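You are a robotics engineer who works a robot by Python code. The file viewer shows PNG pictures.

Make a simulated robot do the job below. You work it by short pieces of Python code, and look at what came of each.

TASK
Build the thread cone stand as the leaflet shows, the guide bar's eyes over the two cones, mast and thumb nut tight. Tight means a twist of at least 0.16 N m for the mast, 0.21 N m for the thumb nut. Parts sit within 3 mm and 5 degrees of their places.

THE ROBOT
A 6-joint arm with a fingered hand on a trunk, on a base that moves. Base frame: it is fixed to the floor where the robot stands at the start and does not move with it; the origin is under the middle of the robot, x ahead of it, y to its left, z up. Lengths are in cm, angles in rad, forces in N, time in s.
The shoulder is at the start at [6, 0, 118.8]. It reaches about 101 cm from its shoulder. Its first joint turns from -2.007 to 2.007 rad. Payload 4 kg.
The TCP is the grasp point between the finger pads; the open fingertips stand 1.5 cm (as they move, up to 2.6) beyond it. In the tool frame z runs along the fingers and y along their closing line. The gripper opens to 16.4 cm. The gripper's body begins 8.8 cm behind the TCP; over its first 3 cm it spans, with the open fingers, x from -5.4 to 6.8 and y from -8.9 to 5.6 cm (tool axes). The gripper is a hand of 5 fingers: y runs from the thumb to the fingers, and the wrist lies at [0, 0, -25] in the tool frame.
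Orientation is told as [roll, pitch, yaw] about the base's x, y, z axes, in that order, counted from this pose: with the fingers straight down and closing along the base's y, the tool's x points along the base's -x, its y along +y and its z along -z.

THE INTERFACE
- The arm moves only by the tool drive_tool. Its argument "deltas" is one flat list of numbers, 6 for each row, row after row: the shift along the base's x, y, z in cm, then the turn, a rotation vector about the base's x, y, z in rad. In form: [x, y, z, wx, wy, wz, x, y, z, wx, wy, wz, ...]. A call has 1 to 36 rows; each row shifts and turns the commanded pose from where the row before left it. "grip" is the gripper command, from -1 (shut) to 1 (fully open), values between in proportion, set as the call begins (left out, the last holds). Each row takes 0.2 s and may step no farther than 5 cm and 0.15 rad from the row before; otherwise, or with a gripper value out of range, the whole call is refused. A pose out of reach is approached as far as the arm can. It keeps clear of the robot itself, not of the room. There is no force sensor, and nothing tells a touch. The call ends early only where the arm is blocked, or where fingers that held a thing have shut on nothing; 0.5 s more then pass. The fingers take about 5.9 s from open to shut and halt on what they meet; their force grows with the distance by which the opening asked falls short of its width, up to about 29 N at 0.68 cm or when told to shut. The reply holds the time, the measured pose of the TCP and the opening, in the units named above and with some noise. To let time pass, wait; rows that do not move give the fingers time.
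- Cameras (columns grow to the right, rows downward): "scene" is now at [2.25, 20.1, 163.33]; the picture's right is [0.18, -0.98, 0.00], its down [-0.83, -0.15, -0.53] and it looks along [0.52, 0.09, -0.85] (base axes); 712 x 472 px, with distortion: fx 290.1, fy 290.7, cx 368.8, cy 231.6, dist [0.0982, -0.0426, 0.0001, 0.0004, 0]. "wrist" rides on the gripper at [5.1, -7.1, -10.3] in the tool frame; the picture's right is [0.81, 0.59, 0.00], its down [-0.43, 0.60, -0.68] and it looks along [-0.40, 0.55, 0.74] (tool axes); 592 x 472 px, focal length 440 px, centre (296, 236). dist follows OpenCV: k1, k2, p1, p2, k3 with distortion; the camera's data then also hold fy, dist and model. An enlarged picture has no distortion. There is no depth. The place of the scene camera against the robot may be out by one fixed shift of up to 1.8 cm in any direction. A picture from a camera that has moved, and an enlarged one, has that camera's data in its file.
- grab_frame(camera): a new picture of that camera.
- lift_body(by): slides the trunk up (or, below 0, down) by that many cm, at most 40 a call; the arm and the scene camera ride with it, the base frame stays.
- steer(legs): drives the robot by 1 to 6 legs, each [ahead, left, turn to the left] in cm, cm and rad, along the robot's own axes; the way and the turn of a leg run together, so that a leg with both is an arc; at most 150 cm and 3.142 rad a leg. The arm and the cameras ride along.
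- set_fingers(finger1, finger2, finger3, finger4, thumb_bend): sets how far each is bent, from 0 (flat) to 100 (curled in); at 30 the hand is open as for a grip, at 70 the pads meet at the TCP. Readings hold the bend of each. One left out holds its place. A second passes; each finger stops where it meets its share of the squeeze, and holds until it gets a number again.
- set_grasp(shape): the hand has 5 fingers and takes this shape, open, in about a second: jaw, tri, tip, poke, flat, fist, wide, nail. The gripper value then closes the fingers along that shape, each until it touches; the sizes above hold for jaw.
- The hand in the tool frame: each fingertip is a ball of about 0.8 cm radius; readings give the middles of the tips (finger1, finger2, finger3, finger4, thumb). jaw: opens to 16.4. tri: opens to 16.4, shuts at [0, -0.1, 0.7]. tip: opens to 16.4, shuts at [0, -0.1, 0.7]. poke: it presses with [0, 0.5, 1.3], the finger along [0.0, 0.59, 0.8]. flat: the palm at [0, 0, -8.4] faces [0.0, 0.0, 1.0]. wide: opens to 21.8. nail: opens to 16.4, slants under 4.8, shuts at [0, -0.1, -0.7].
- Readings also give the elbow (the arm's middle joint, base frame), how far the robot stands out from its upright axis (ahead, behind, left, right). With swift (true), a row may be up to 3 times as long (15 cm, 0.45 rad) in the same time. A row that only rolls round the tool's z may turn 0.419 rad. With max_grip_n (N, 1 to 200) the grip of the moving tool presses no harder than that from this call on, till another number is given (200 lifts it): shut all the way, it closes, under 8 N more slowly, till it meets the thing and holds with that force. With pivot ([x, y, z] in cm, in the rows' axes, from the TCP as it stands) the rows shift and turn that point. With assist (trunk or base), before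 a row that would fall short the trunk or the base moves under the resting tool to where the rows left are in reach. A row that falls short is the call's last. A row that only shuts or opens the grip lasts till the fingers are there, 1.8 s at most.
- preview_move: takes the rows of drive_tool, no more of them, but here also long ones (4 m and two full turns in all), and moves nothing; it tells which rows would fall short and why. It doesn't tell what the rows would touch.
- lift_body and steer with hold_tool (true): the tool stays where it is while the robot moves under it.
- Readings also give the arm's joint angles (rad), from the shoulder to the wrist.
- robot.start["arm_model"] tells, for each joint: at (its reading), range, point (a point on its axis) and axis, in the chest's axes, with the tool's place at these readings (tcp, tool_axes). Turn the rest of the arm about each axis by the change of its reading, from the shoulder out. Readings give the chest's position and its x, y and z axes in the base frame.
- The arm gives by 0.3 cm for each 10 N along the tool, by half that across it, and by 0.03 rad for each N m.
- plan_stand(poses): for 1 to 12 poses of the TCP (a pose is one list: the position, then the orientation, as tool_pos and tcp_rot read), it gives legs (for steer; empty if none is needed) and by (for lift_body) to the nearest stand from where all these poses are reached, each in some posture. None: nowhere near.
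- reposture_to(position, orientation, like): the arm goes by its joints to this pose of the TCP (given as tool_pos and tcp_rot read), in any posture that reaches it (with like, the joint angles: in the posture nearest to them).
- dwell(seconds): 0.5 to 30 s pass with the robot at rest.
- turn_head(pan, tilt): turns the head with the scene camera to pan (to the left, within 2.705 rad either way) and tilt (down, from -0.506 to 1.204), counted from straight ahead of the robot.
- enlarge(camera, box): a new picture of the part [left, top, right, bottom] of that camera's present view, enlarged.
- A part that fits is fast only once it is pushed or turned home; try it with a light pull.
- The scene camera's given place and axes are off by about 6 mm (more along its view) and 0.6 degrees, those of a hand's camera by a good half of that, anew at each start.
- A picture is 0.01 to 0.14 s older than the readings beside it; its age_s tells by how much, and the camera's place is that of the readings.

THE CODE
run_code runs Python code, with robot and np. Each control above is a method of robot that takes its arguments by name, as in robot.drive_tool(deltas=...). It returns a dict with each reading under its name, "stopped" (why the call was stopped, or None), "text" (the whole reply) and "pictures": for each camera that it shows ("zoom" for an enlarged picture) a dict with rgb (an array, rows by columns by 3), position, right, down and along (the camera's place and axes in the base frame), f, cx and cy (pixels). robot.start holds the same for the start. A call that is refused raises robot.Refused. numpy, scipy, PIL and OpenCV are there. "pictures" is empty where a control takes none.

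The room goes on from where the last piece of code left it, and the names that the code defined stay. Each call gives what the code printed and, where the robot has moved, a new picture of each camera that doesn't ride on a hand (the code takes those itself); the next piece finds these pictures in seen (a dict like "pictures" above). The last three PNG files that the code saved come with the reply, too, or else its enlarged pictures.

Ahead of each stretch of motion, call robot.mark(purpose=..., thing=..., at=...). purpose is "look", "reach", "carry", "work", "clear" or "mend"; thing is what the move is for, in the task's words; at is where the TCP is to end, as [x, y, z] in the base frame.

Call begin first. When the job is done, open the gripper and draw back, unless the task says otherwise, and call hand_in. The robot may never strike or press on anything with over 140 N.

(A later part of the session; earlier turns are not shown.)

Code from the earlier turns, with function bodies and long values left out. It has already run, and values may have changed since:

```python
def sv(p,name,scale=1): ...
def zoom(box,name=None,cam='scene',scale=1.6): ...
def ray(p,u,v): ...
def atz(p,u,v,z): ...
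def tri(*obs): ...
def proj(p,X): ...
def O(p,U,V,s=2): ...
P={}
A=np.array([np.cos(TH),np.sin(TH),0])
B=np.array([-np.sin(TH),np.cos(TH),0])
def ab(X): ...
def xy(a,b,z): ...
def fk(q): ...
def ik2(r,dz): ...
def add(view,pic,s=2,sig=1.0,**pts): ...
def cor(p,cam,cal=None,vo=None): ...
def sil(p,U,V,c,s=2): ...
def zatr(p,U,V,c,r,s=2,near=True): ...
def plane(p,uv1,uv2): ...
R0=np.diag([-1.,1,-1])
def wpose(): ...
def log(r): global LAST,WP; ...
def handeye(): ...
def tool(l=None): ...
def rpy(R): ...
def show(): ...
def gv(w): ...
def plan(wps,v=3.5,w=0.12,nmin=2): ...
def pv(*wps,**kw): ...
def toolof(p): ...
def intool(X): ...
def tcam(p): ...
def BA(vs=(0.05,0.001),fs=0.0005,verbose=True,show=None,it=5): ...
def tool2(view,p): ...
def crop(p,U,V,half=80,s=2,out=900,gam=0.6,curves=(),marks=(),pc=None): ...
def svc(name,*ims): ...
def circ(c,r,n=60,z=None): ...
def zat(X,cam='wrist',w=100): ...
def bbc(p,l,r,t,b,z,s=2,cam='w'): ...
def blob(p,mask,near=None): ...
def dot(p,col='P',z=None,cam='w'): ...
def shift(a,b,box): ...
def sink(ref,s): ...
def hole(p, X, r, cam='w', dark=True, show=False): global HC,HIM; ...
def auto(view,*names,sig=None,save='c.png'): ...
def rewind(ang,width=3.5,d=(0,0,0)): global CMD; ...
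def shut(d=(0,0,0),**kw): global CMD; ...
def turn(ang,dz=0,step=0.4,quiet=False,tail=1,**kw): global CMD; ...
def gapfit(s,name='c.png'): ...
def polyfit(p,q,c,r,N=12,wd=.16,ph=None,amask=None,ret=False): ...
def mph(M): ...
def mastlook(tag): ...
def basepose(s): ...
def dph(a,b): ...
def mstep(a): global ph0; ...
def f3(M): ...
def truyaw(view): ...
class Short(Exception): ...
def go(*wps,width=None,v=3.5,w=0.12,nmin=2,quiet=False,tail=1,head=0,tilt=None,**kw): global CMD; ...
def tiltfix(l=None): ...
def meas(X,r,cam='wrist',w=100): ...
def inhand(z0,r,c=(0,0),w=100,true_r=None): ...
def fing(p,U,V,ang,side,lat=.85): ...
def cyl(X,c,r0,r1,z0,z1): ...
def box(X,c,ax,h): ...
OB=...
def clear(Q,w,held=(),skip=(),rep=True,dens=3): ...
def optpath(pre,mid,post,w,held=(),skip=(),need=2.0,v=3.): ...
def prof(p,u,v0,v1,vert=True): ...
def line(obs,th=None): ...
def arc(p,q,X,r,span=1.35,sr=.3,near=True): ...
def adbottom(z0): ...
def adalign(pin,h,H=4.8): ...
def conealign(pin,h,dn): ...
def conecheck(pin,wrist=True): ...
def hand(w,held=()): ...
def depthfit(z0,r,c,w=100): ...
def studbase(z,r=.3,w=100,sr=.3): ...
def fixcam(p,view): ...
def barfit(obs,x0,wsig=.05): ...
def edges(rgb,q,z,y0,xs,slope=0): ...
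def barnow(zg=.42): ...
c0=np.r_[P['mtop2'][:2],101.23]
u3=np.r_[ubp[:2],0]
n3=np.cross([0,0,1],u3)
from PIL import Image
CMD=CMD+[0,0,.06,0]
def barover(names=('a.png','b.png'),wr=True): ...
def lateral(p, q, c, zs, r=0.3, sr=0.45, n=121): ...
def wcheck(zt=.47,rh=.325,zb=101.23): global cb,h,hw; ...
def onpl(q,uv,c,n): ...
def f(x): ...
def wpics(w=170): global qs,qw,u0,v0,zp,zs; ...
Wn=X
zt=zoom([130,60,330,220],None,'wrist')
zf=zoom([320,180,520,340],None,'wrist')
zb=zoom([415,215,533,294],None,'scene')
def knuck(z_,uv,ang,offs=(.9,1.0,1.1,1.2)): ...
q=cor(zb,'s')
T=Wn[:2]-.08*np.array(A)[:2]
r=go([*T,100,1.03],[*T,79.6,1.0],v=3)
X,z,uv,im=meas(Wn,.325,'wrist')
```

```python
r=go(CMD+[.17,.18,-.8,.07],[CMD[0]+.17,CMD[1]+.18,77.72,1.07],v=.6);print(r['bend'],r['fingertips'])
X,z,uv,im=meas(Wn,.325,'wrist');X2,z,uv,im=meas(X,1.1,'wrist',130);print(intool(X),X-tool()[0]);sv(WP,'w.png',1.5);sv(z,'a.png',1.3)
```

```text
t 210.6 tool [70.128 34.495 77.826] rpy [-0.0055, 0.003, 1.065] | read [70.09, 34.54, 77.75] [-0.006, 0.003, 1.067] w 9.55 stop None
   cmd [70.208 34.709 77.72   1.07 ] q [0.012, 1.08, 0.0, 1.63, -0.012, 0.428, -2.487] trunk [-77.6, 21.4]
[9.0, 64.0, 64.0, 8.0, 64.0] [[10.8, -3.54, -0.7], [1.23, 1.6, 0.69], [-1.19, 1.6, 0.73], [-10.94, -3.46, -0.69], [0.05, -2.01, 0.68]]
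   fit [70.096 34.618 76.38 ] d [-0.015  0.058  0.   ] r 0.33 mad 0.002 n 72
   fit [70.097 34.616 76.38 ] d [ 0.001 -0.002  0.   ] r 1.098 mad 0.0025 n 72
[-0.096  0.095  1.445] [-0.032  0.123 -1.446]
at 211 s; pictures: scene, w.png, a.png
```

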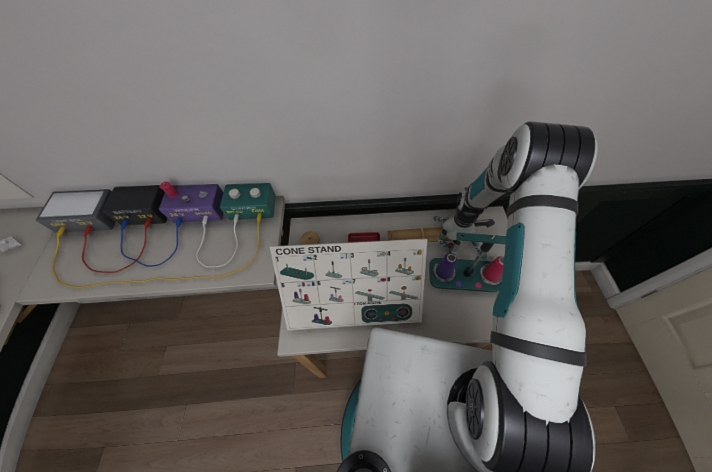

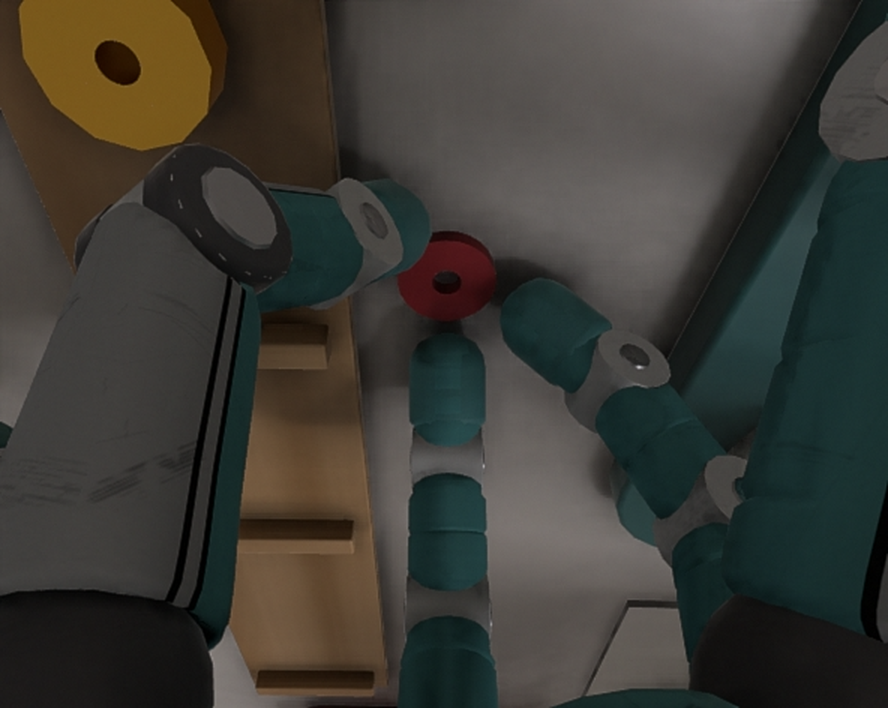

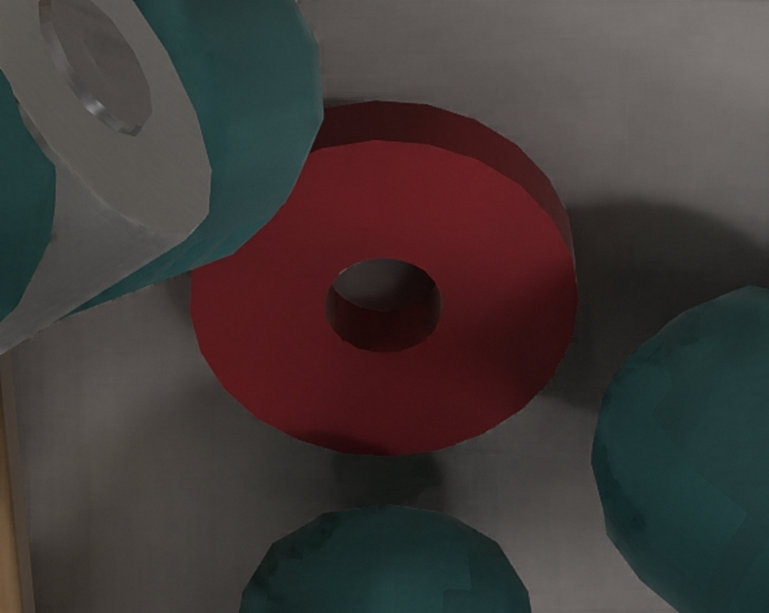

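```python
r=go(CMD+[-.02,.07,-.47,0],v=.4,max_grip_n=4);print(r['bend'],r['fingertips'])
h=inhand(1.0,.325);h2=inhand(1.0,1.1,c=h[0][:2],w=130);sv(h2[1],'a.png',1.2)
if np.hypot(*h[0][:2])<.25:
    r=robot.set_fingers(finger2=68,finger3=68,thumb_bend=68);log(r);show();print(r['bend'],r['fingertips'])
    h=inhand(1.0,.325);h2=inhand(1.0,1.1,c=h[0][:2],w=130);sv(h2[1],'b.png',1.2)
```

```text
t 211.9 tool [70.19  34.457 77.484] rpy [-0.0045, 0.0028, 1.0663] | read [70.08, 34.51, 77.44] [-0.006, 0.003, 1.067] w 9.04 stop None
   cmd [70.188 34.779 77.25   1.07 ] q [0.012, 1.087, 0.0, 1.623, -0.009, 0.426, -2.489] trunk [-77.6, 21.4]
[13.0, 64.0, 64.0, 8.0, 64.0] [[10.35, -3.43, -0.29], [1.1, 1.76, 0.54], [-1.22, 1.61, 0.66], [-10.94, -3.46, -0.69], [0.0, -1.98, 0.62]]
   fit [70.192 34.455 76.484] d [-0.001  0.002  0.   ] r 0.326 mad 0.0014 n 72
   in hand [-0.001  0.002  1.   ]
   fit [70.189 34.455 76.484] d [-0.003 -0.     0.   ] r 1.081 mad 0.0028 n 72
   in hand [0.    0.005 1.   ]
t 212.8 tool [70.161 34.502 77.483] rpy [-0.0039, 0.0039, 1.066] | read [70.05, 34.56, 77.44] [-0.004, 0.003, 1.067] w 8.32 stop None
   cmd [70.188 34.779 77.25   1.07 ] q [0.01, 1.087, 0.0, 1.623, -0.01, 0.428, -2.487] trunk [-77.6, 21.4]
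[19.0, 65.0, 65.0, 8.0, 66.0] [[9.73, -3.18, 0.13], [1.16, 1.55, 0.65], [-1.15, 1.62, 0.59], [-10.94, -3.46, -0.69], [0.01, -1.68, 0.63]]
   fit [70.181 34.453 76.483] d [ 0.019 -0.044  0.   ] r 0.326 mad 0.0017 n 72
   in hand [ 0.029 -0.037  1.   ]
   fit [70.18  34.452 76.483] d [-0.002 -0.001  0.   ] r 1.082 mad 0.0028 n 72
   in hand [ 0.031 -0.037  1.   ]
at 213 s; pictures: scene, a.png, b.png
```

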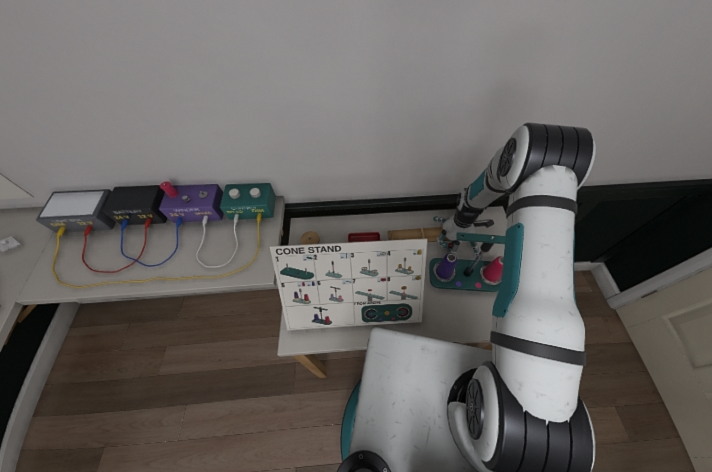

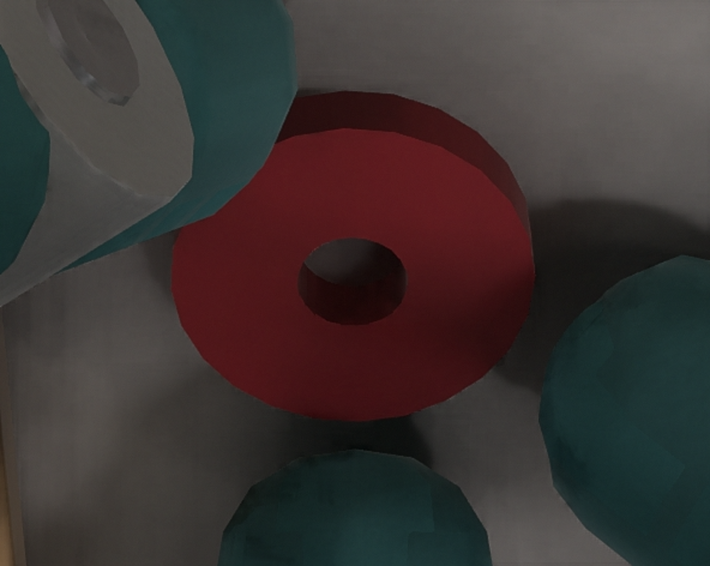

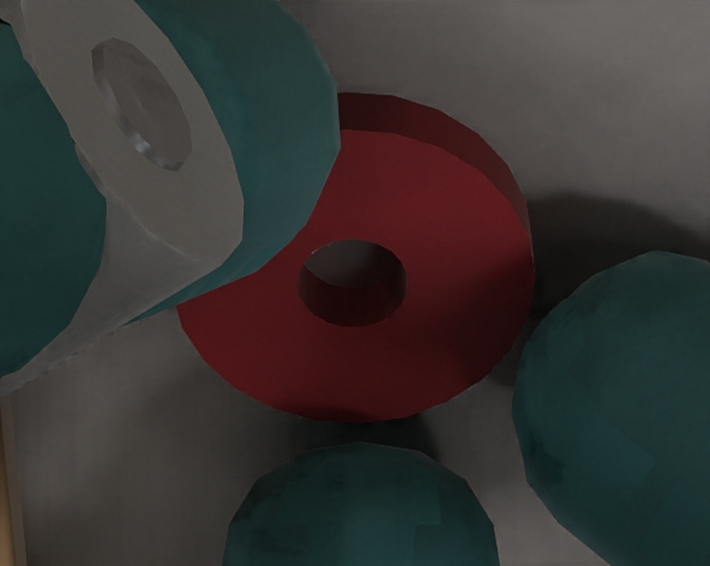

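```python
r=go(CMD+[0,-.05,.2,0],v=.4,tail=2);print(r['bend'],r['fingertips'])
h=inhand(1.2,.325);h2=inhand(1.2,1.1,c=h[0][:2],w=130);sv(h2[1],'a.png',1.2);sv(WP,'w.png',1.3)
```

```text
t 213.9 tool [70.176 34.47  77.503] rpy [-0.0036, 0.0043, 1.0661] | read [70.06, 34.53, 77.45] [-0.004, 0.003, 1.067] w 8.46 stop None
   cmd [70.188 34.729 77.45   1.07 ] q [0.01, 1.087, 0.0, 1.623, -0.01, 0.429, -2.487] trunk [-77.6, 21.4]
[19.0, 65.0, 65.0, 8.0, 67.0] [[9.76, -3.18, 0.1], [0.99, 1.46, 0.61], [-1.15, 1.62, 0.59], [-10.94, -3.46, -0.69], [-0.03, -1.29, 0.61]]
   fit [69.883 34.727 76.303] d [-0.294  0.264  0.   ] r 0.331 mad 0.0021 n 72
   in hand [-0.089  0.386  1.2  ]
   fit [69.896 34.725 76.301] d [ 0.014 -0.003  0.   ] r 1.103 mad 0.0095 n 72
   in hand [-0.093  0.373  1.2  ]
at 214 s; pictures: scene, a.png, w.png
```

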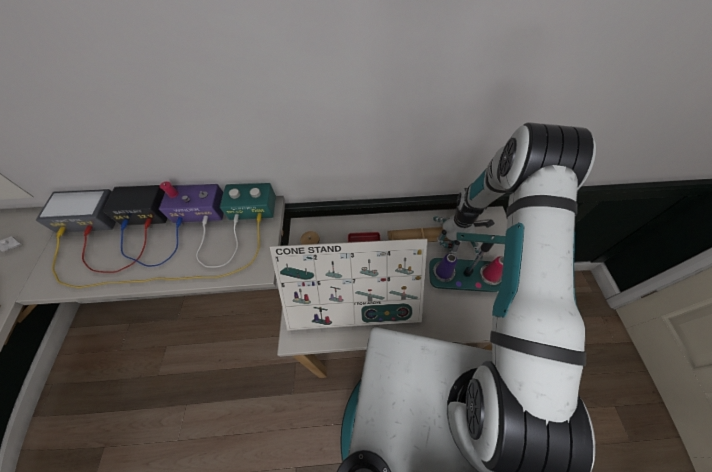

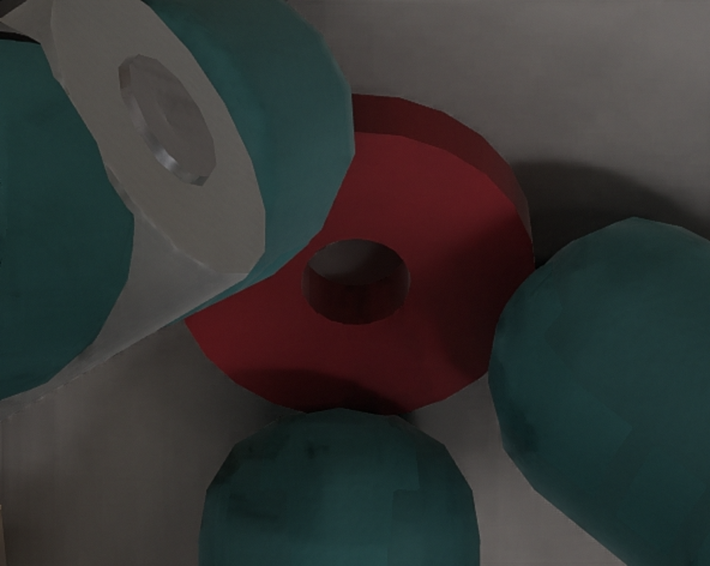

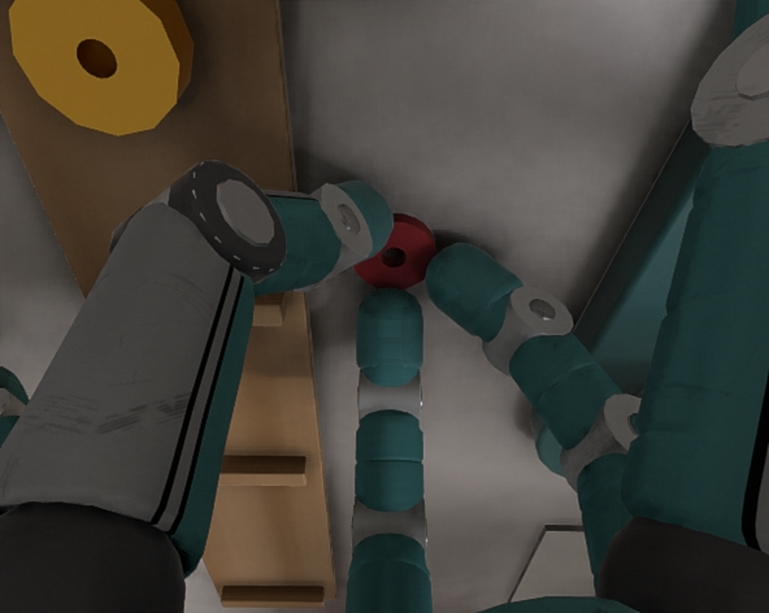

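```python
d=-0.7*np.array(A)[:2]-4.6*np.array(B)[:2]
r=go(CMD+[*(d*.1),.08,0.003],CMD+[*d,.1,.03],v=.7);print(r['bend'],r['fingertips'])
h=inhand(1.2,.325,c=(-.09,.38));h2=inhand(1.2,1.1,c=h[0][:2],w=130);sv(h2[1],'a.png',1.2);sv(WP,'w.png',1.3)
z=zoom([415,195,555,288],'s.png','scene',1.6)
```

```text
t 216.5 tool [71.249 29.999 77.625] rpy [-0.0057, -0.0009, 1.1021] | read [71.3, 30.03, 77.51] [-0.006, 0.0, 1.102] w 9.63 stop None
   cmd [71.333 30.219 77.55   1.1  ] q [0.096, 1.094, 0.0, 1.604, -0.007, 0.436, -2.611] trunk [-77.6, 21.4]
[10.0, 65.0, 65.0, 8.0, 68.0] [[10.79, -3.47, -0.74], [1.03, 1.47, 0.62], [-1.15, 1.62, 0.59], [-10.92, -3.56, -0.68], [0.02, -1.24, 0.61]]
   fit [70.933 30.236 76.423] d [-0.024 -0.013  0.   ] r 0.33 mad 0.0024 n 72
   in hand [-0.068  0.396  1.2  ]
   fit [70.949 30.232 76.422] d [ 0.017 -0.004  0.   ] r 1.103 mad 0.0114 n 72
   in hand [-0.071  0.379  1.2  ]
at 217 s; pictures: scene, a.png, w.png, s.png
```

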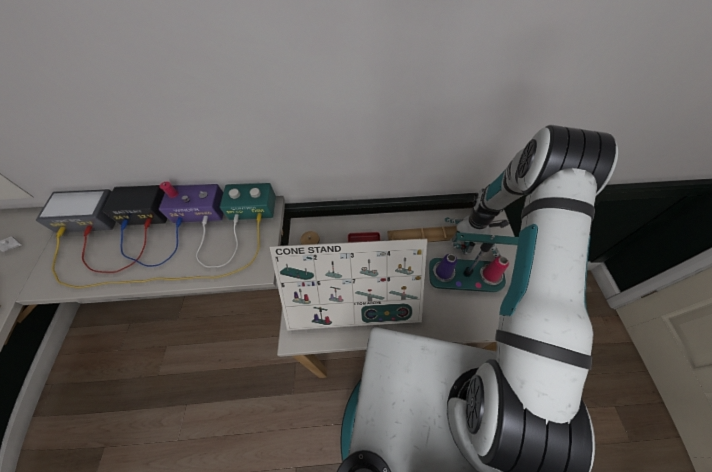

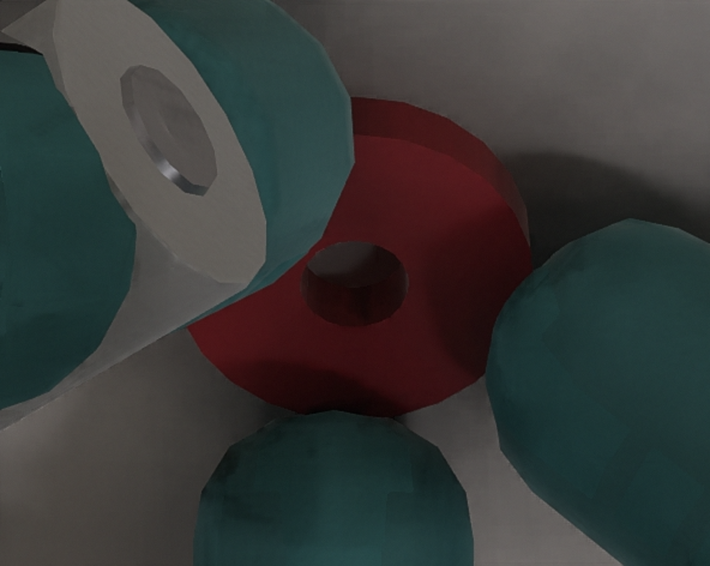

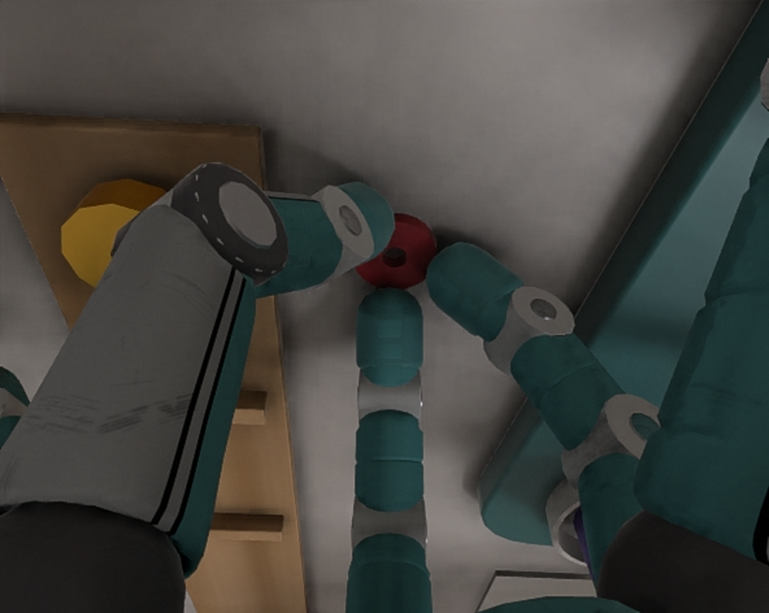

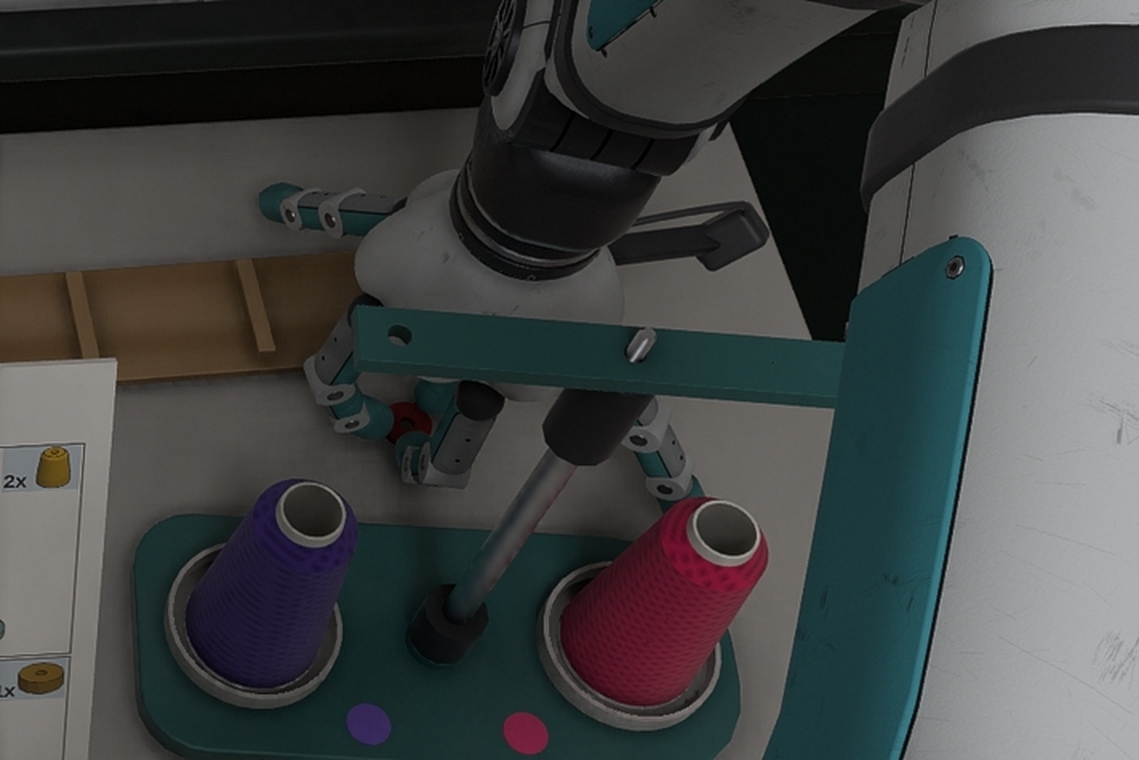

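```python
t,R=tool();dd=(R@np.array([-.07,.385,0]))[:2]
rows=[0,0,-.03,0,0,0, 0,0,.05,0,0,0, *(dd*.3),.25,0,0,0, *(dd*.4),.2,0,0,0, *(dd*.3),.03,0,0,0]+[0]*6*4
r=robot.drive_tool(deltas=[float(x) for x in rows],grip=gv(3.3),max_grip_n=5);CMD=CMD+[*dd,.5,0];log(r);show();print(r['shape'],r['bend'],r['fingertips'])
t,R=tool();X,z,uv,im=meas([*t[:2],76.38],.325,'wrist');X2,z,uv,im=meas(X,1.1,'wrist',130);print(intool(X),X-t,ab(X));sv(WP,'w.png',1.5)
```

```text
t 218.5 tool [70.945 30.2   78.089] rpy [-0.006, -0.0003, 1.1026] | read [70.98, 30.29, 78.11] [-0.006, 0.0, 1.102] w 3.23 stop None
   cmd [71.021 30.456 78.05   1.1  ] q [0.091, 1.079, 0.0, 1.621, -0.007, 0.436, -2.606] trunk [-77.6, 21.4]
nail [0.0, 67.0, 67.0, 3.0, 56.0] [[11.23, -3.62, -1.08], [1.57, 1.91, -0.63], [-1.38, 1.96, -0.71], [-10.99, -3.6, -0.79], [0.12, -2.44, -0.69]]
   fit [70.894 30.156 76.38 ] d [-0.051 -0.044  0.   ] r 0.33 mad 0.0015 n 72
   fit [70.892 30.154 76.38 ] d [-0.002 -0.002  0.   ] r 1.096 mad 0.003 n 72
[0.063 0.036 1.709] [-0.051 -0.044 -1.709] [77.041  0.193 76.38 ]
at 219 s; pictures: scene, w.png
```

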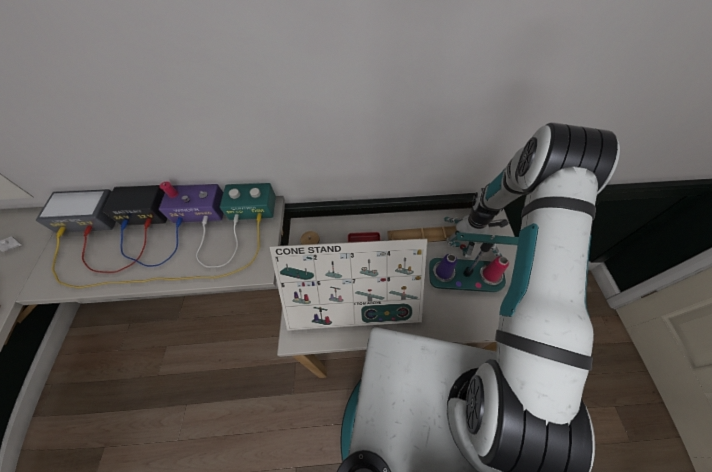

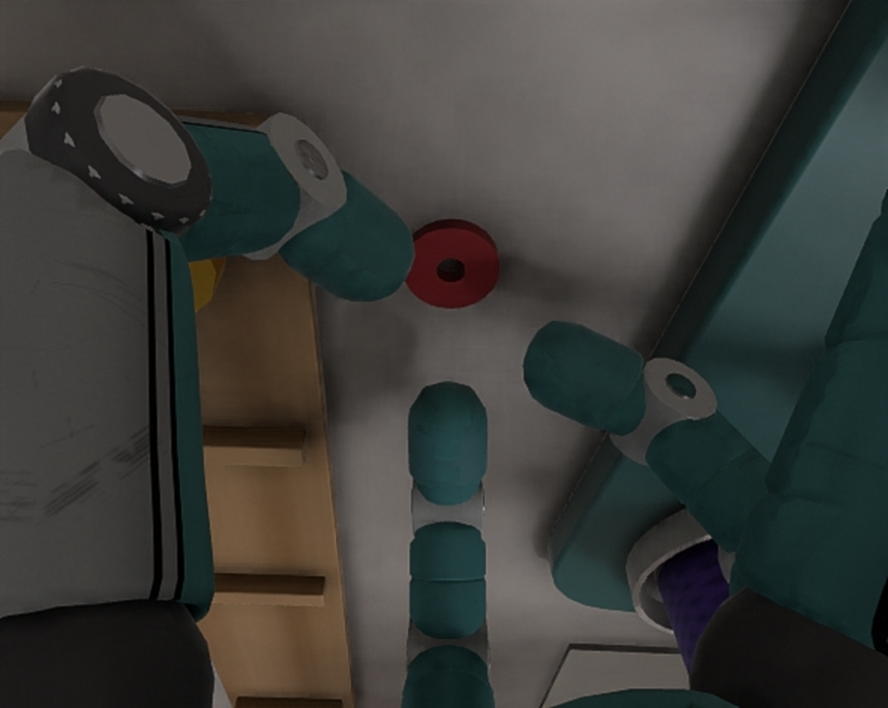

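```python
r=go(CMD+[-.04,-.02,-1.95,.03],v=.7);print(r['bend'],r['fingertips'])
h=inhand(-.2,.325);h2=inhand(-.2,1.1,c=h[0][:2],w=130);sv(WP,'w.png',1.5)
z=zoom([415,195,555,288],'s.png','scene',1.6)
```

```text
t 219.8 tool [70.932 30.278 76.222] rpy [-0.0006, 0.0006, 1.1219] | read [70.75, 30.31, 76.17] [0.0, 0.001, 1.122] w 3.23 stop None
   cmd [70.981 30.436 76.1    1.13 ] q [0.093, 1.126, 0.0, 1.59, 0.0, 0.424, -2.635] trunk [-77.6, 21.4]
[0.0, 68.0, 67.0, 3.0, 56.0] [[11.23, -3.62, -1.08], [1.42, 1.87, -0.67], [-1.38, 1.96, -0.71], [-10.99, -3.6, -0.79], [0.12, -2.44, -0.69]]
   fit [71.005 30.282 76.422] d [0.074 0.004 0.   ] r 0.331 mad 0.0017 n 72
   in hand [-0.036 -0.064 -0.2  ]
   fit [71.005 30.281 76.422] d [ 0.    -0.001  0.   ] r 1.097 mad 0.0019 n 72
   in hand [-0.034 -0.065 -0.2  ]
at 220 s; pictures: scene, w.png, s.png
```

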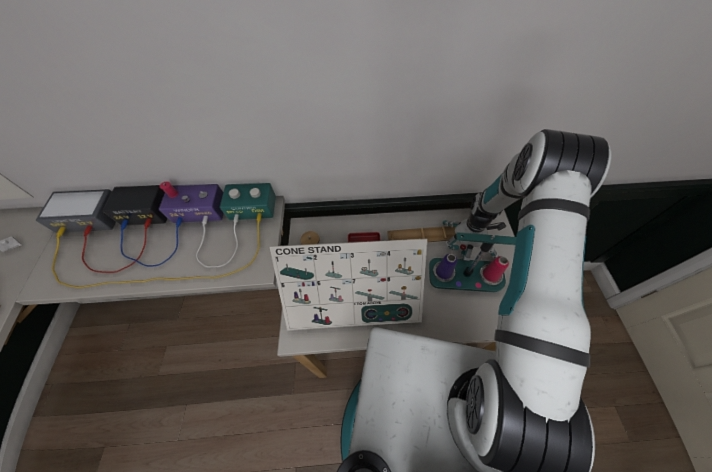

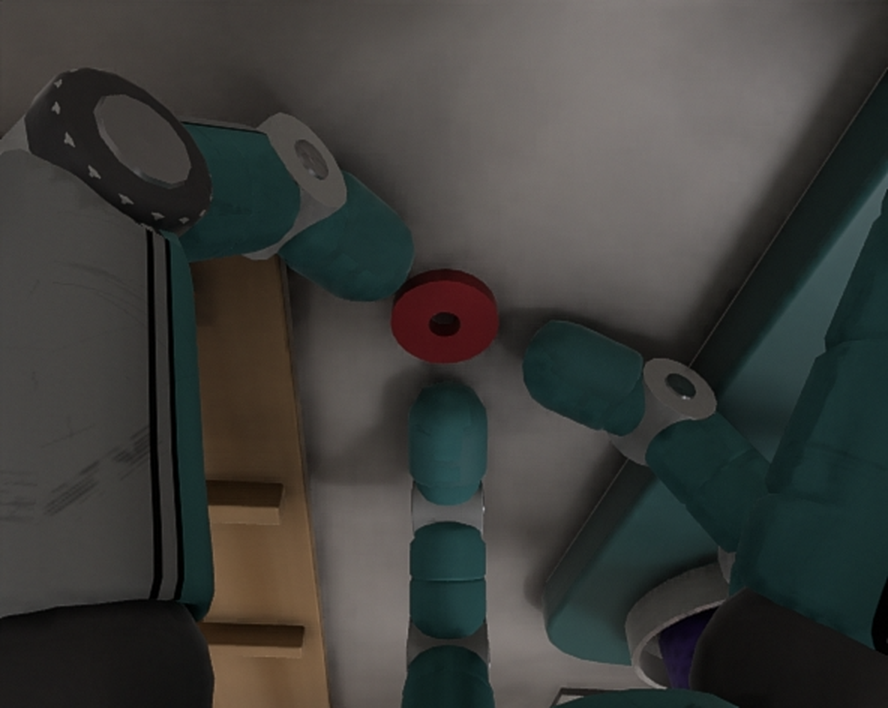

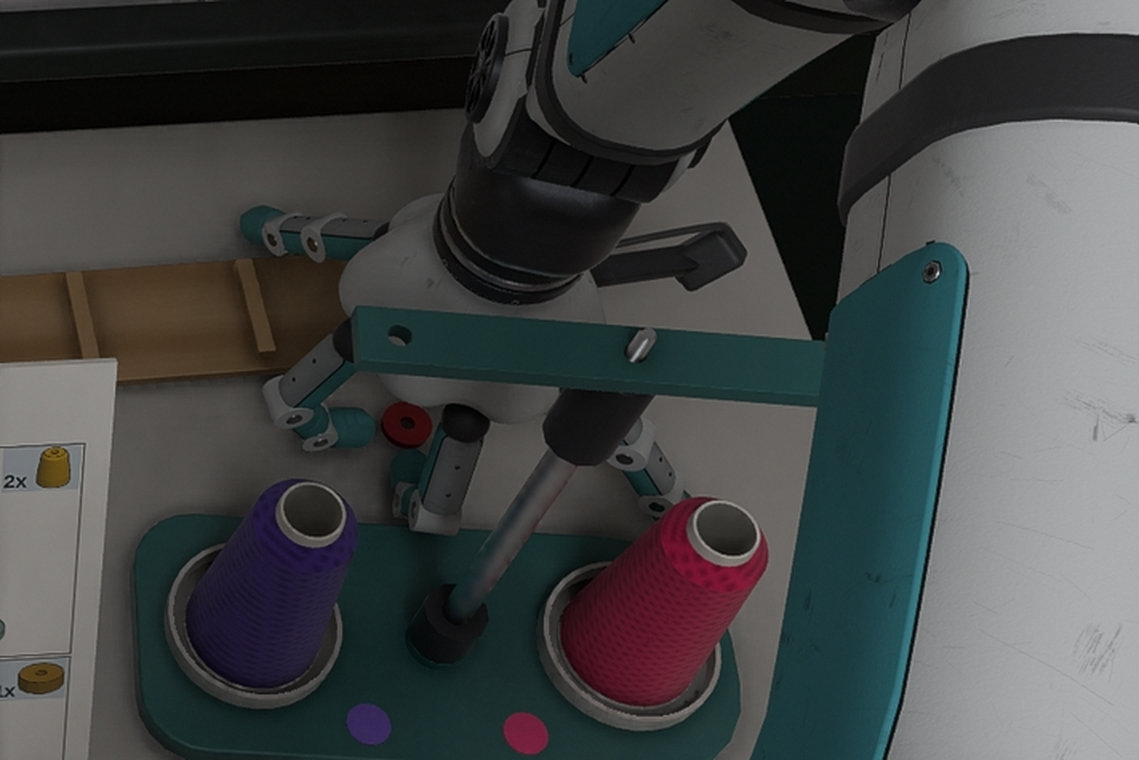

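```python
r=shut(d=(0,0,-.1),max_grip_n=5)
h=inhand(-.2,.325);h2=inhand(-.2,1.1,c=h[0][:2],w=130);sv(h2[1],'a.png',1.3);sv(WP,'w.png',1.3)
```

```text
t 221.3 tool [70.836 30.38  76.086] rpy [-0.0017, -0.0016, 1.1228] | read [70.76, 30.34, 76.13] [-0.003, 0.0, 1.124] w 1.57 stop None
   cmd [70.981 30.436 76.     1.13 ] q [0.093, 1.126, 0.0, 1.59, 0.0, 0.421, -2.637] trunk [-77.6, 21.4]
   tips [[10.73, -3.48, -0.6], [1.01, 1.28, -0.8], [-0.97, 1.28, -0.72], [-10.76, -3.51, -0.41], [-0.06, -1.47, -0.76]] [-0.01  -1.18  -0.658]
   fit [70.78  30.458 76.286] d [-0.055  0.077  0.   ] r 0.336 mad 0.0033 n 72
   in hand [-0.046  0.083 -0.2  ]
   fit [70.776 30.456 76.286] d [-0.004 -0.001  0.   ] r 1.106 mad 0.0064 n 72
   in hand [-0.043  0.086 -0.2  ]
at 221 s; pictures: scene, a.png, w.png
```

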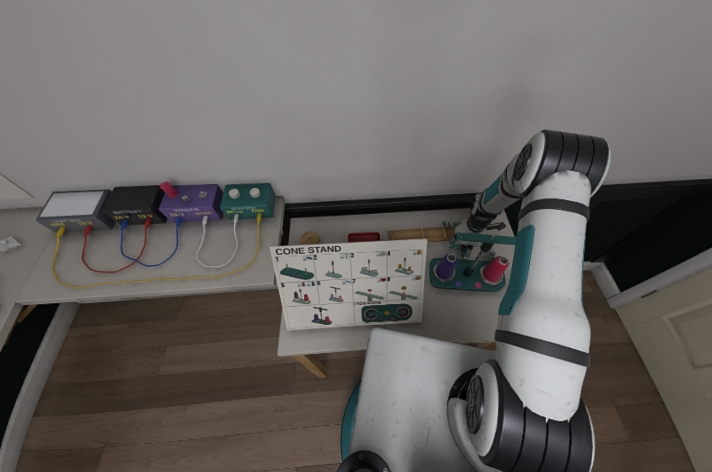

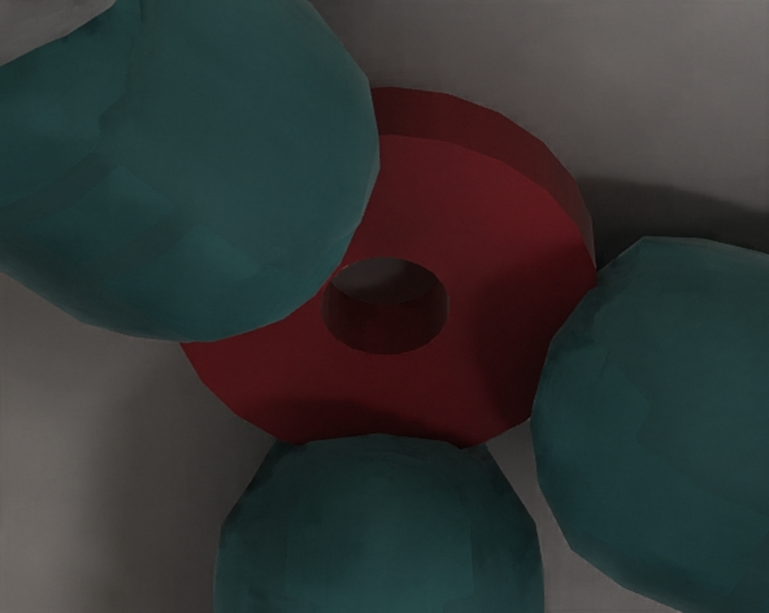

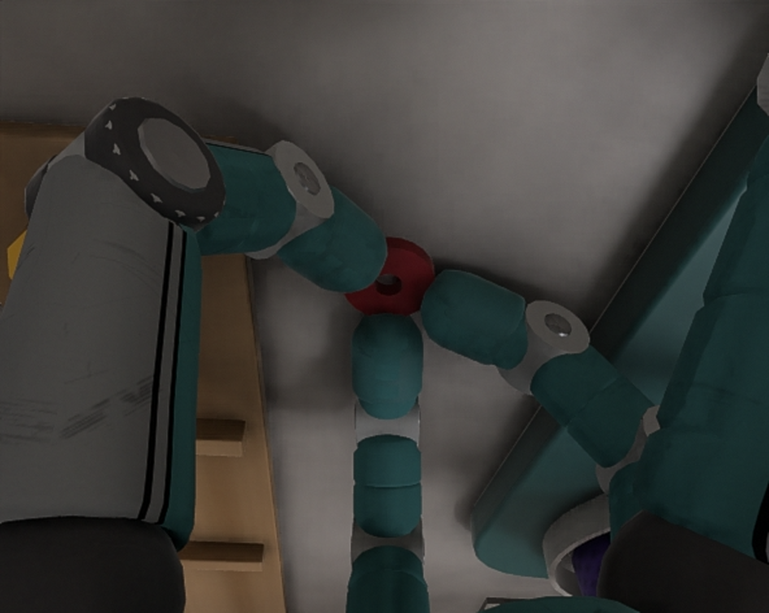

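```python
r=go(CMD+[0,0,2.2,0],v=.8,tail=2);print(r['bend'],r['fingertips'])
h=inhand(-.27,.325);h2=inhand(-.27,1.1,c=h[0][:2],w=130);sv(h2[1],'a.png',1.3);sv(WP,'w.png',1.3)
zs=zat(tool()[0],'scene');sv(zs,'s.png',1.5)
```

```text
t 222.8 tool [70.902 30.302 78.267] rpy [-0.0012, -0.0012, 1.1315] | read [70.82, 30.37, 78.14] [-0.003, 0.0, 1.133] w 1.51 stop None
   cmd [70.981 30.436 78.2    1.13 ] q [0.093, 1.075, 0.0, 1.623, -0.002, 0.44, -2.644] trunk [-77.6, 21.4]
[23.0, 72.0, 72.0, 20.0, 61.0] [[9.44, -3.0, 0.25], [0.87, 1.31, -0.82], [-0.98, 1.32, -0.7], [-9.7, -3.14, 0.07], [-0.06, -1.47, -0.76]]
   fit [70.894 30.302 78.537] d [-0.008 -0.     0.   ] r 0.332 mad 0.0025 n 72
   in hand [ 0.003  0.007 -0.27 ]
   fit [70.9   30.298 78.537] d [ 0.006 -0.004  0.   ] r 1.096 mad 0.0099 n 72
   in hand [ 0.004 -0.    -0.27 ]
at 223 s; pictures: scene, a.png, w.png, s.png
```

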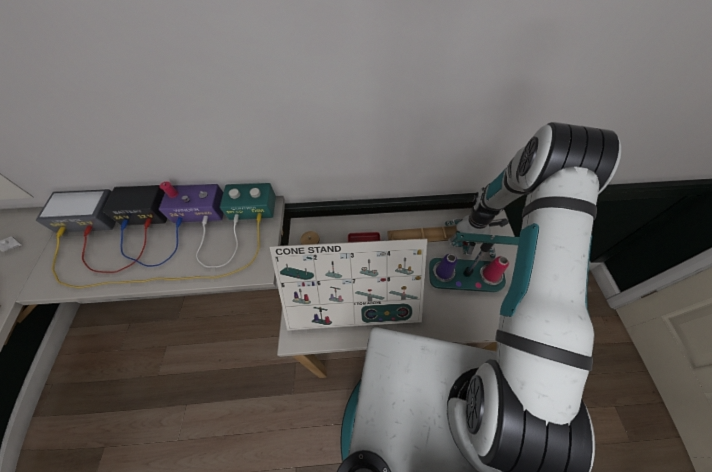

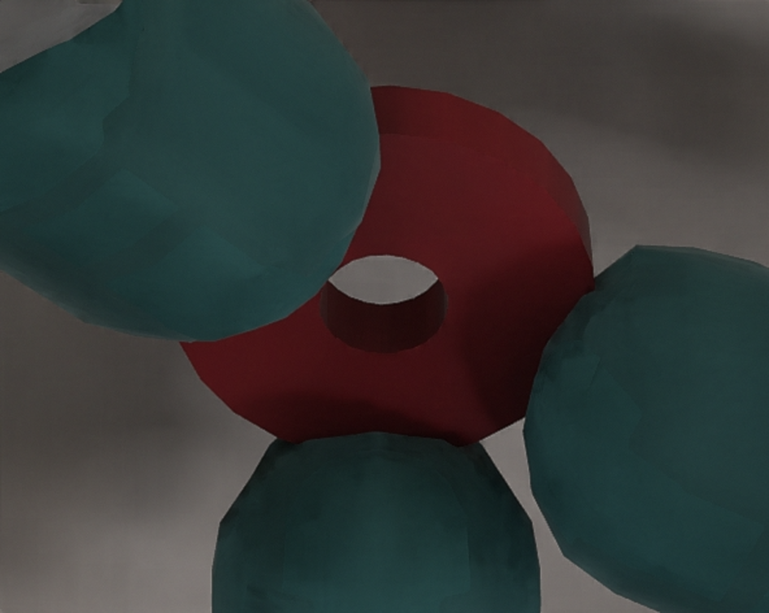

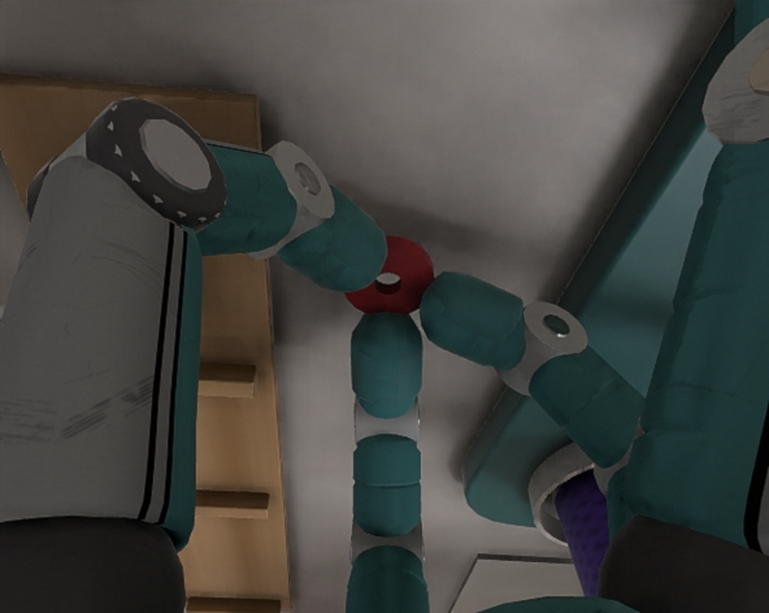

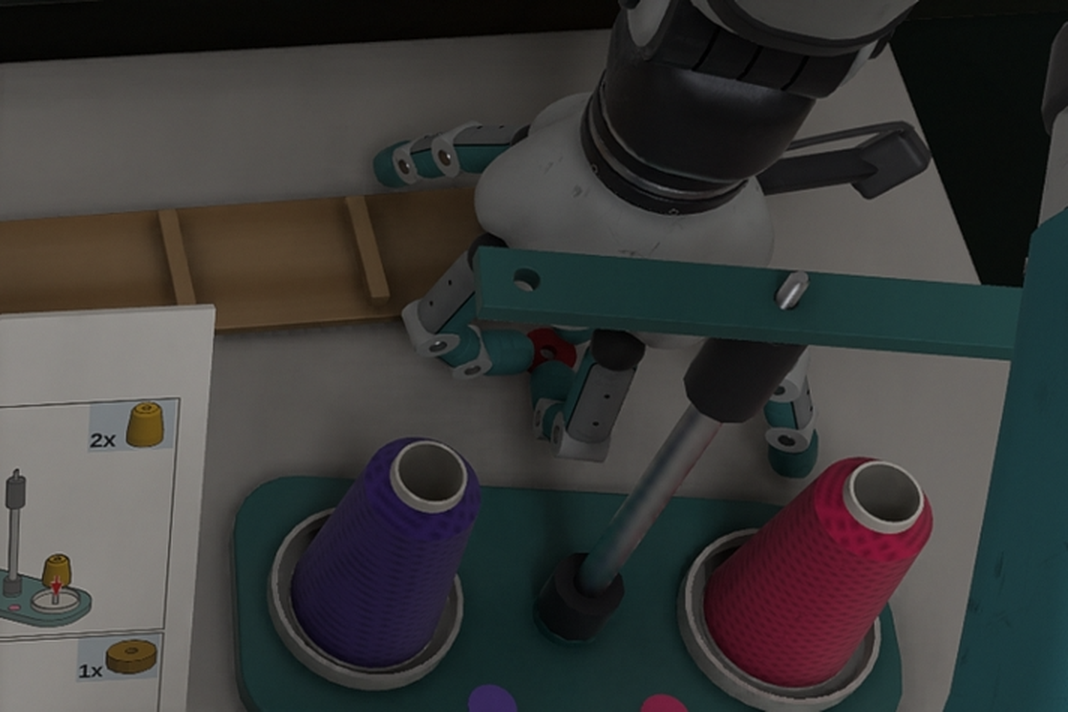

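```python
EL=np.array([58.353,35.134,101.23]);ER=np.array([62.062,19.977,101.23]);ST=np.array([60.245,27.575,102.53])
qt=tcam(WP)
def Rz_(a): return np.array([[np.cos(a),-np.sin(a),0],[np.sin(a),np.cos(a),0],[0,0,1]])
for y in (.15,.05,-.05,-.15,-.3):
    for z_ in (104.2,103.0,102.6):
        R_=Rz_(y)@R0;t_=np.r_[ST[:2],z_];print(y,z_,'eyeR',(proj(qt,R_.T@(ER-t_))[0]*1.3).round(),'eyeL',(proj(qt,R_.T@(EL-t_))[0]*1.3).round(),'tip',(proj(qt,R_.T@(ST-t_))[0]*1.3).round(),'base',(proj(qt,R_.T@(ST-[0,0,1.3]-t_))[0]*1.3).round())
yw=-.1;T=np.array([60.10,27.60])
wps=[[*xy(78,.3,85),1.13],[*xy(78.5,.5,97),1.1],[*xy(76.5,.8,105),.85],[*xy(70,1.6,107),.25],[*T,106,yw],[*T,104.2,yw]]
rows,Q=plan(wps,2.5);print(Q.round(2));o=clear(Q,5.)
```

```text
0.15 104.2 eyeR [140. -35.] eyeL [538. 352.] tip [388. 236.] base [388. 208.]
0.15 103.0 eyeR [121. -20.] eyeL [545. 379.] tip [388. 265.] base [388. 233.]
0.15 102.6 eyeR [113. -15.] eyeL [547. 388.] tip [388. 275.] base [388. 243.]
0.05 104.2 eyeR [121.  -6.] eyeL [557. 341.] tip [388. 236.] base [388. 208.]
0.05 103.0 eyeR [101.  10.] eyeL [565. 368.] tip [388. 265.] base [388. 233.]
0.05 102.6 eyeR [93. 17.] eyeL [568. 377.] tip [388. 275.] base [388. 243.]
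-0.05 104.2 eyeR [107.  23.] eyeL [576. 328.] tip [388. 236.] base [388. 208.]
-0.05 103.0 eyeR [86. 42.] eyeL [585. 355.] tip [388. 265.] base [388. 233.]
-0.05 102.6 eyeR [78. 49.] eyeL [588. 365.] tip [388. 275.] base [388. 243.]
-0.15 104.2 eyeR [97. 54.] eyeL [594. 314.] tip [388. 236.] base [388. 208.]
-0.15 103.0 eyeR [76. 74.] eyeL [604. 341.] tip [388. 265.] base [388. 233.]
-0.15 102.6 eyeR [68. 81.] eyeL [608. 351.] tip [388. 275.] base [388. 243.]
-0.3 104.2 eyeR [89. 98.] eyeL [619. 290.] tip [388. 236.] base [388. 208.]
-0.3 103.0 eyeR [ 69. 120.] eyeL [631. 317.] tip [388. 265.] base [388. 233.]
-0.3 102.6 eyeR [ 61. 128.] eyeL [635. 326.] tip [388. 275.] base [388. 243.]
[[ 70.98  30.44  78.2    1.13]
 [ 71.07  30.45  78.84   1.13]
 [ 71.28  30.5   80.39   1.13]
 [ 71.57  30.57  82.86   1.13]
 [ 71.75  30.64  85.33   1.13]
 [ 71.87  30.73  87.81   1.13]
 [ 71.98  30.83  90.3    1.12]
 [ 72.06  30.93  92.78   1.12]
 [ 72.11  30.99  95.26   1.11]
 [ 72.09  31.    97.75   1.09]
 [ 71.78  30.92 100.21   1.05]
 [ 71.22  30.78 102.63   0.98]
 [ 70.33  30.55 104.79   0.87]
 [ 69.23  30.25 105.65   0.75]
 [ 68.    29.91 106.22   0.63]
 [ 66.71  29.54 106.62   0.51]
 [ 65.41  29.16 106.88   0.39]
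 [ 64.11  28.79 107.     0.27]
 [ 62.84  28.41 106.95   0.15]
 [ 61.56  28.03 106.77   0.04]
 [ 60.27  27.65 106.3   -0.08]
 [ 60.1   27.6  104.84  -0.1 ]
 [ 60.1   27.6  104.2   -0.1 ]]
clear: {'rod': (1.91, 22.0), 'head': (2.64, 22.0), 'foot': (2.96, 0.0), 'barp': (1.44, 22.0), 'tstud': (2.2, 22.0), 'basep': (1.08, 0.0), 'tray': (0.37, 0.0)} rows 22
at 223 s; pictures: none, as the robot has not moved
```

```python
wps=[[*xy(78,.3,85),1.13],[*xy(78.5,.5,97),1.1],[*xy(76.5,.8,105),.85],[*xy(70,1.6,107.2),.25],[*T,106.5,yw],[*T,104.8,yw]]
robot.mark(purpose='carry',thing='washer',at=[*T,101.5])
r=go(*wps,v=2.5,tail=2);print(r['bend'],r['fingertips'])
def rel(zt=-.25,rh=.325,tip=False,c=(0,0),pics=True):
    """held part's hole (top face) against the stud, from both cameras, tied to the bar's eyes"""
    global h,REF
    h=inhand(zt,rh,c=c);t,R=tool();hw=t+R@h[0]
    ew,_,_,i1=meas(ER,.403,'wrist')
    zs=zoom([440,212,535,275],None,'scene');qs=cor(zs,'s')
    hole(zs,EL.copy(),.403,'s');el=HC.copy();hole(zs,ER.copy(),.403,'s');er=HC.copy()
    hole(zs,hw.copy(),rh,'s');hs=HC.copy();i2=HIM
    if tip:
        tw,_,_,i3=meas(ST,.195,'wrist');REF=dict(w=tw-ew);print('tip-hole wrist',tw-hw);i1=i3
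    sw=ew+REF['w'];ss=ST+REFS+(el-EL)
    dw=(sw-hw)[:2];ds=(ss-hs)[:2]
    gw=(hw-cor(WP,'w')['position']);gw=gw[:2]/-gw[2];ge=(ew-cor(WP,'w')['position']);ge=ge[:2]/-ge[2];gs=hs-qs['position'];gs=gs[:2]/-gs[2]
    # unknown: d (stud-hole), e (true tool z - assumed)
    M=np.array([[1,0,-ge[0]],[0,1,-ge[1]],[1,0,-gs[0]],[0,1,-gs[1]]])
    if tip: M[:2,2]=-gw
    x,res,_,_=np.linalg.lstsq(M,np.r_[dw,ds],rcond=None)
    if tip: REF['w'][:2]+=(gw-ge)*x[2]
    print('wrist',dw,'scene',ds,'=> stud-hole',x[:2],'dz',x[2].round(3),'res',np.sqrt(res).round(3),'top z',(hw[2]+x[2]).round(3),'eye chk',(er-ER-el+EL)[:2])
    if pics: svc('b.png',h[3],i1,i2);sv(zat(hw-[0,0,.4],w=130),'a.png',1.3)
    return x[:2],hw[2]+x[2]
# stud tip against the left eye, from the earlier unobstructed scene picture
hole(zb,EL.copy(),.403,'s');el=HC.copy();hole(zb,ST.copy(),.195,'s');REFS=HC-ST-(el-EL);print(REFS);Image.fromarray(np.array(HIM)).save('c.png')
d,zt_=rel(tip=True)
```

```text
t 227.7 tool [ 60.129  27.459 104.815] rpy [-0.0065, -0.0021, -0.1025] | read [60.08, 27.49, 104.82] [-0.008, -0.001, -0.1] w 1.5 stop None
   cmd [ 60.1  27.6 104.8  -0.1] q [0.141, 0.278, 0.0, 2.143, -0.009, 0.721, -1.452] trunk [-77.6, 21.4]
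[23.0, 72.0, 72.0, 24.0, 61.0] [[9.44, -3.0, 0.25], [1.03, 1.32, -0.71], [-0.9, 1.33, -0.68], [-9.43, -3.0, 0.29], [-0.06, -1.47, -0.76]]
   fit [ 58.361  35.132 101.23 ] d [ 0.008 -0.002  0.   ] r 0.404 mad 0.0035 n 72
   fit [ 59.902  27.848 102.53 ] d [-0.343  0.273  0.   ] r 0.191 mad 0.0187 n 72
[-0.351  0.275  0.   ]
   fit [ 60.113  27.471 105.065] d [-0.015  0.01   0.   ] r 0.331 mad 0.0022 n 72
   in hand [ 0.016  0.009 -0.25 ]
   fit [ 62.021  20.042 101.23 ] d [-0.041  0.065  0.   ] r 0.409 mad 0.0036 n 72
   fit [ 58.357  35.125 101.23 ] d [ 0.004 -0.009  0.   ] r 0.402 mad 0.0043 n 72
   fit [ 62.045  19.956 101.23 ] d [-0.017 -0.021  0.   ] r 0.4 mad 0.0038 n 72
   fit [ 60.142  27.434 105.065] d [ 0.029 -0.038  0.   ] r 0.333 mad 0.0064 n 72
   fit [ 60.23   27.585 102.53 ] d [-0.015  0.01   0.   ] r 0.211 mad 0.0054 n 72
tip-hole wrist [ 0.117  0.114 -2.535]
wrist [0.117 0.114] scene [-0.244  0.407] => stud-hole [0.194 0.328] dz 0.389 res [0.207] top z 105.455 eye chk [-0.021 -0.012]
at 228 s; pictures: scene, c.png, b.png, a.png
```

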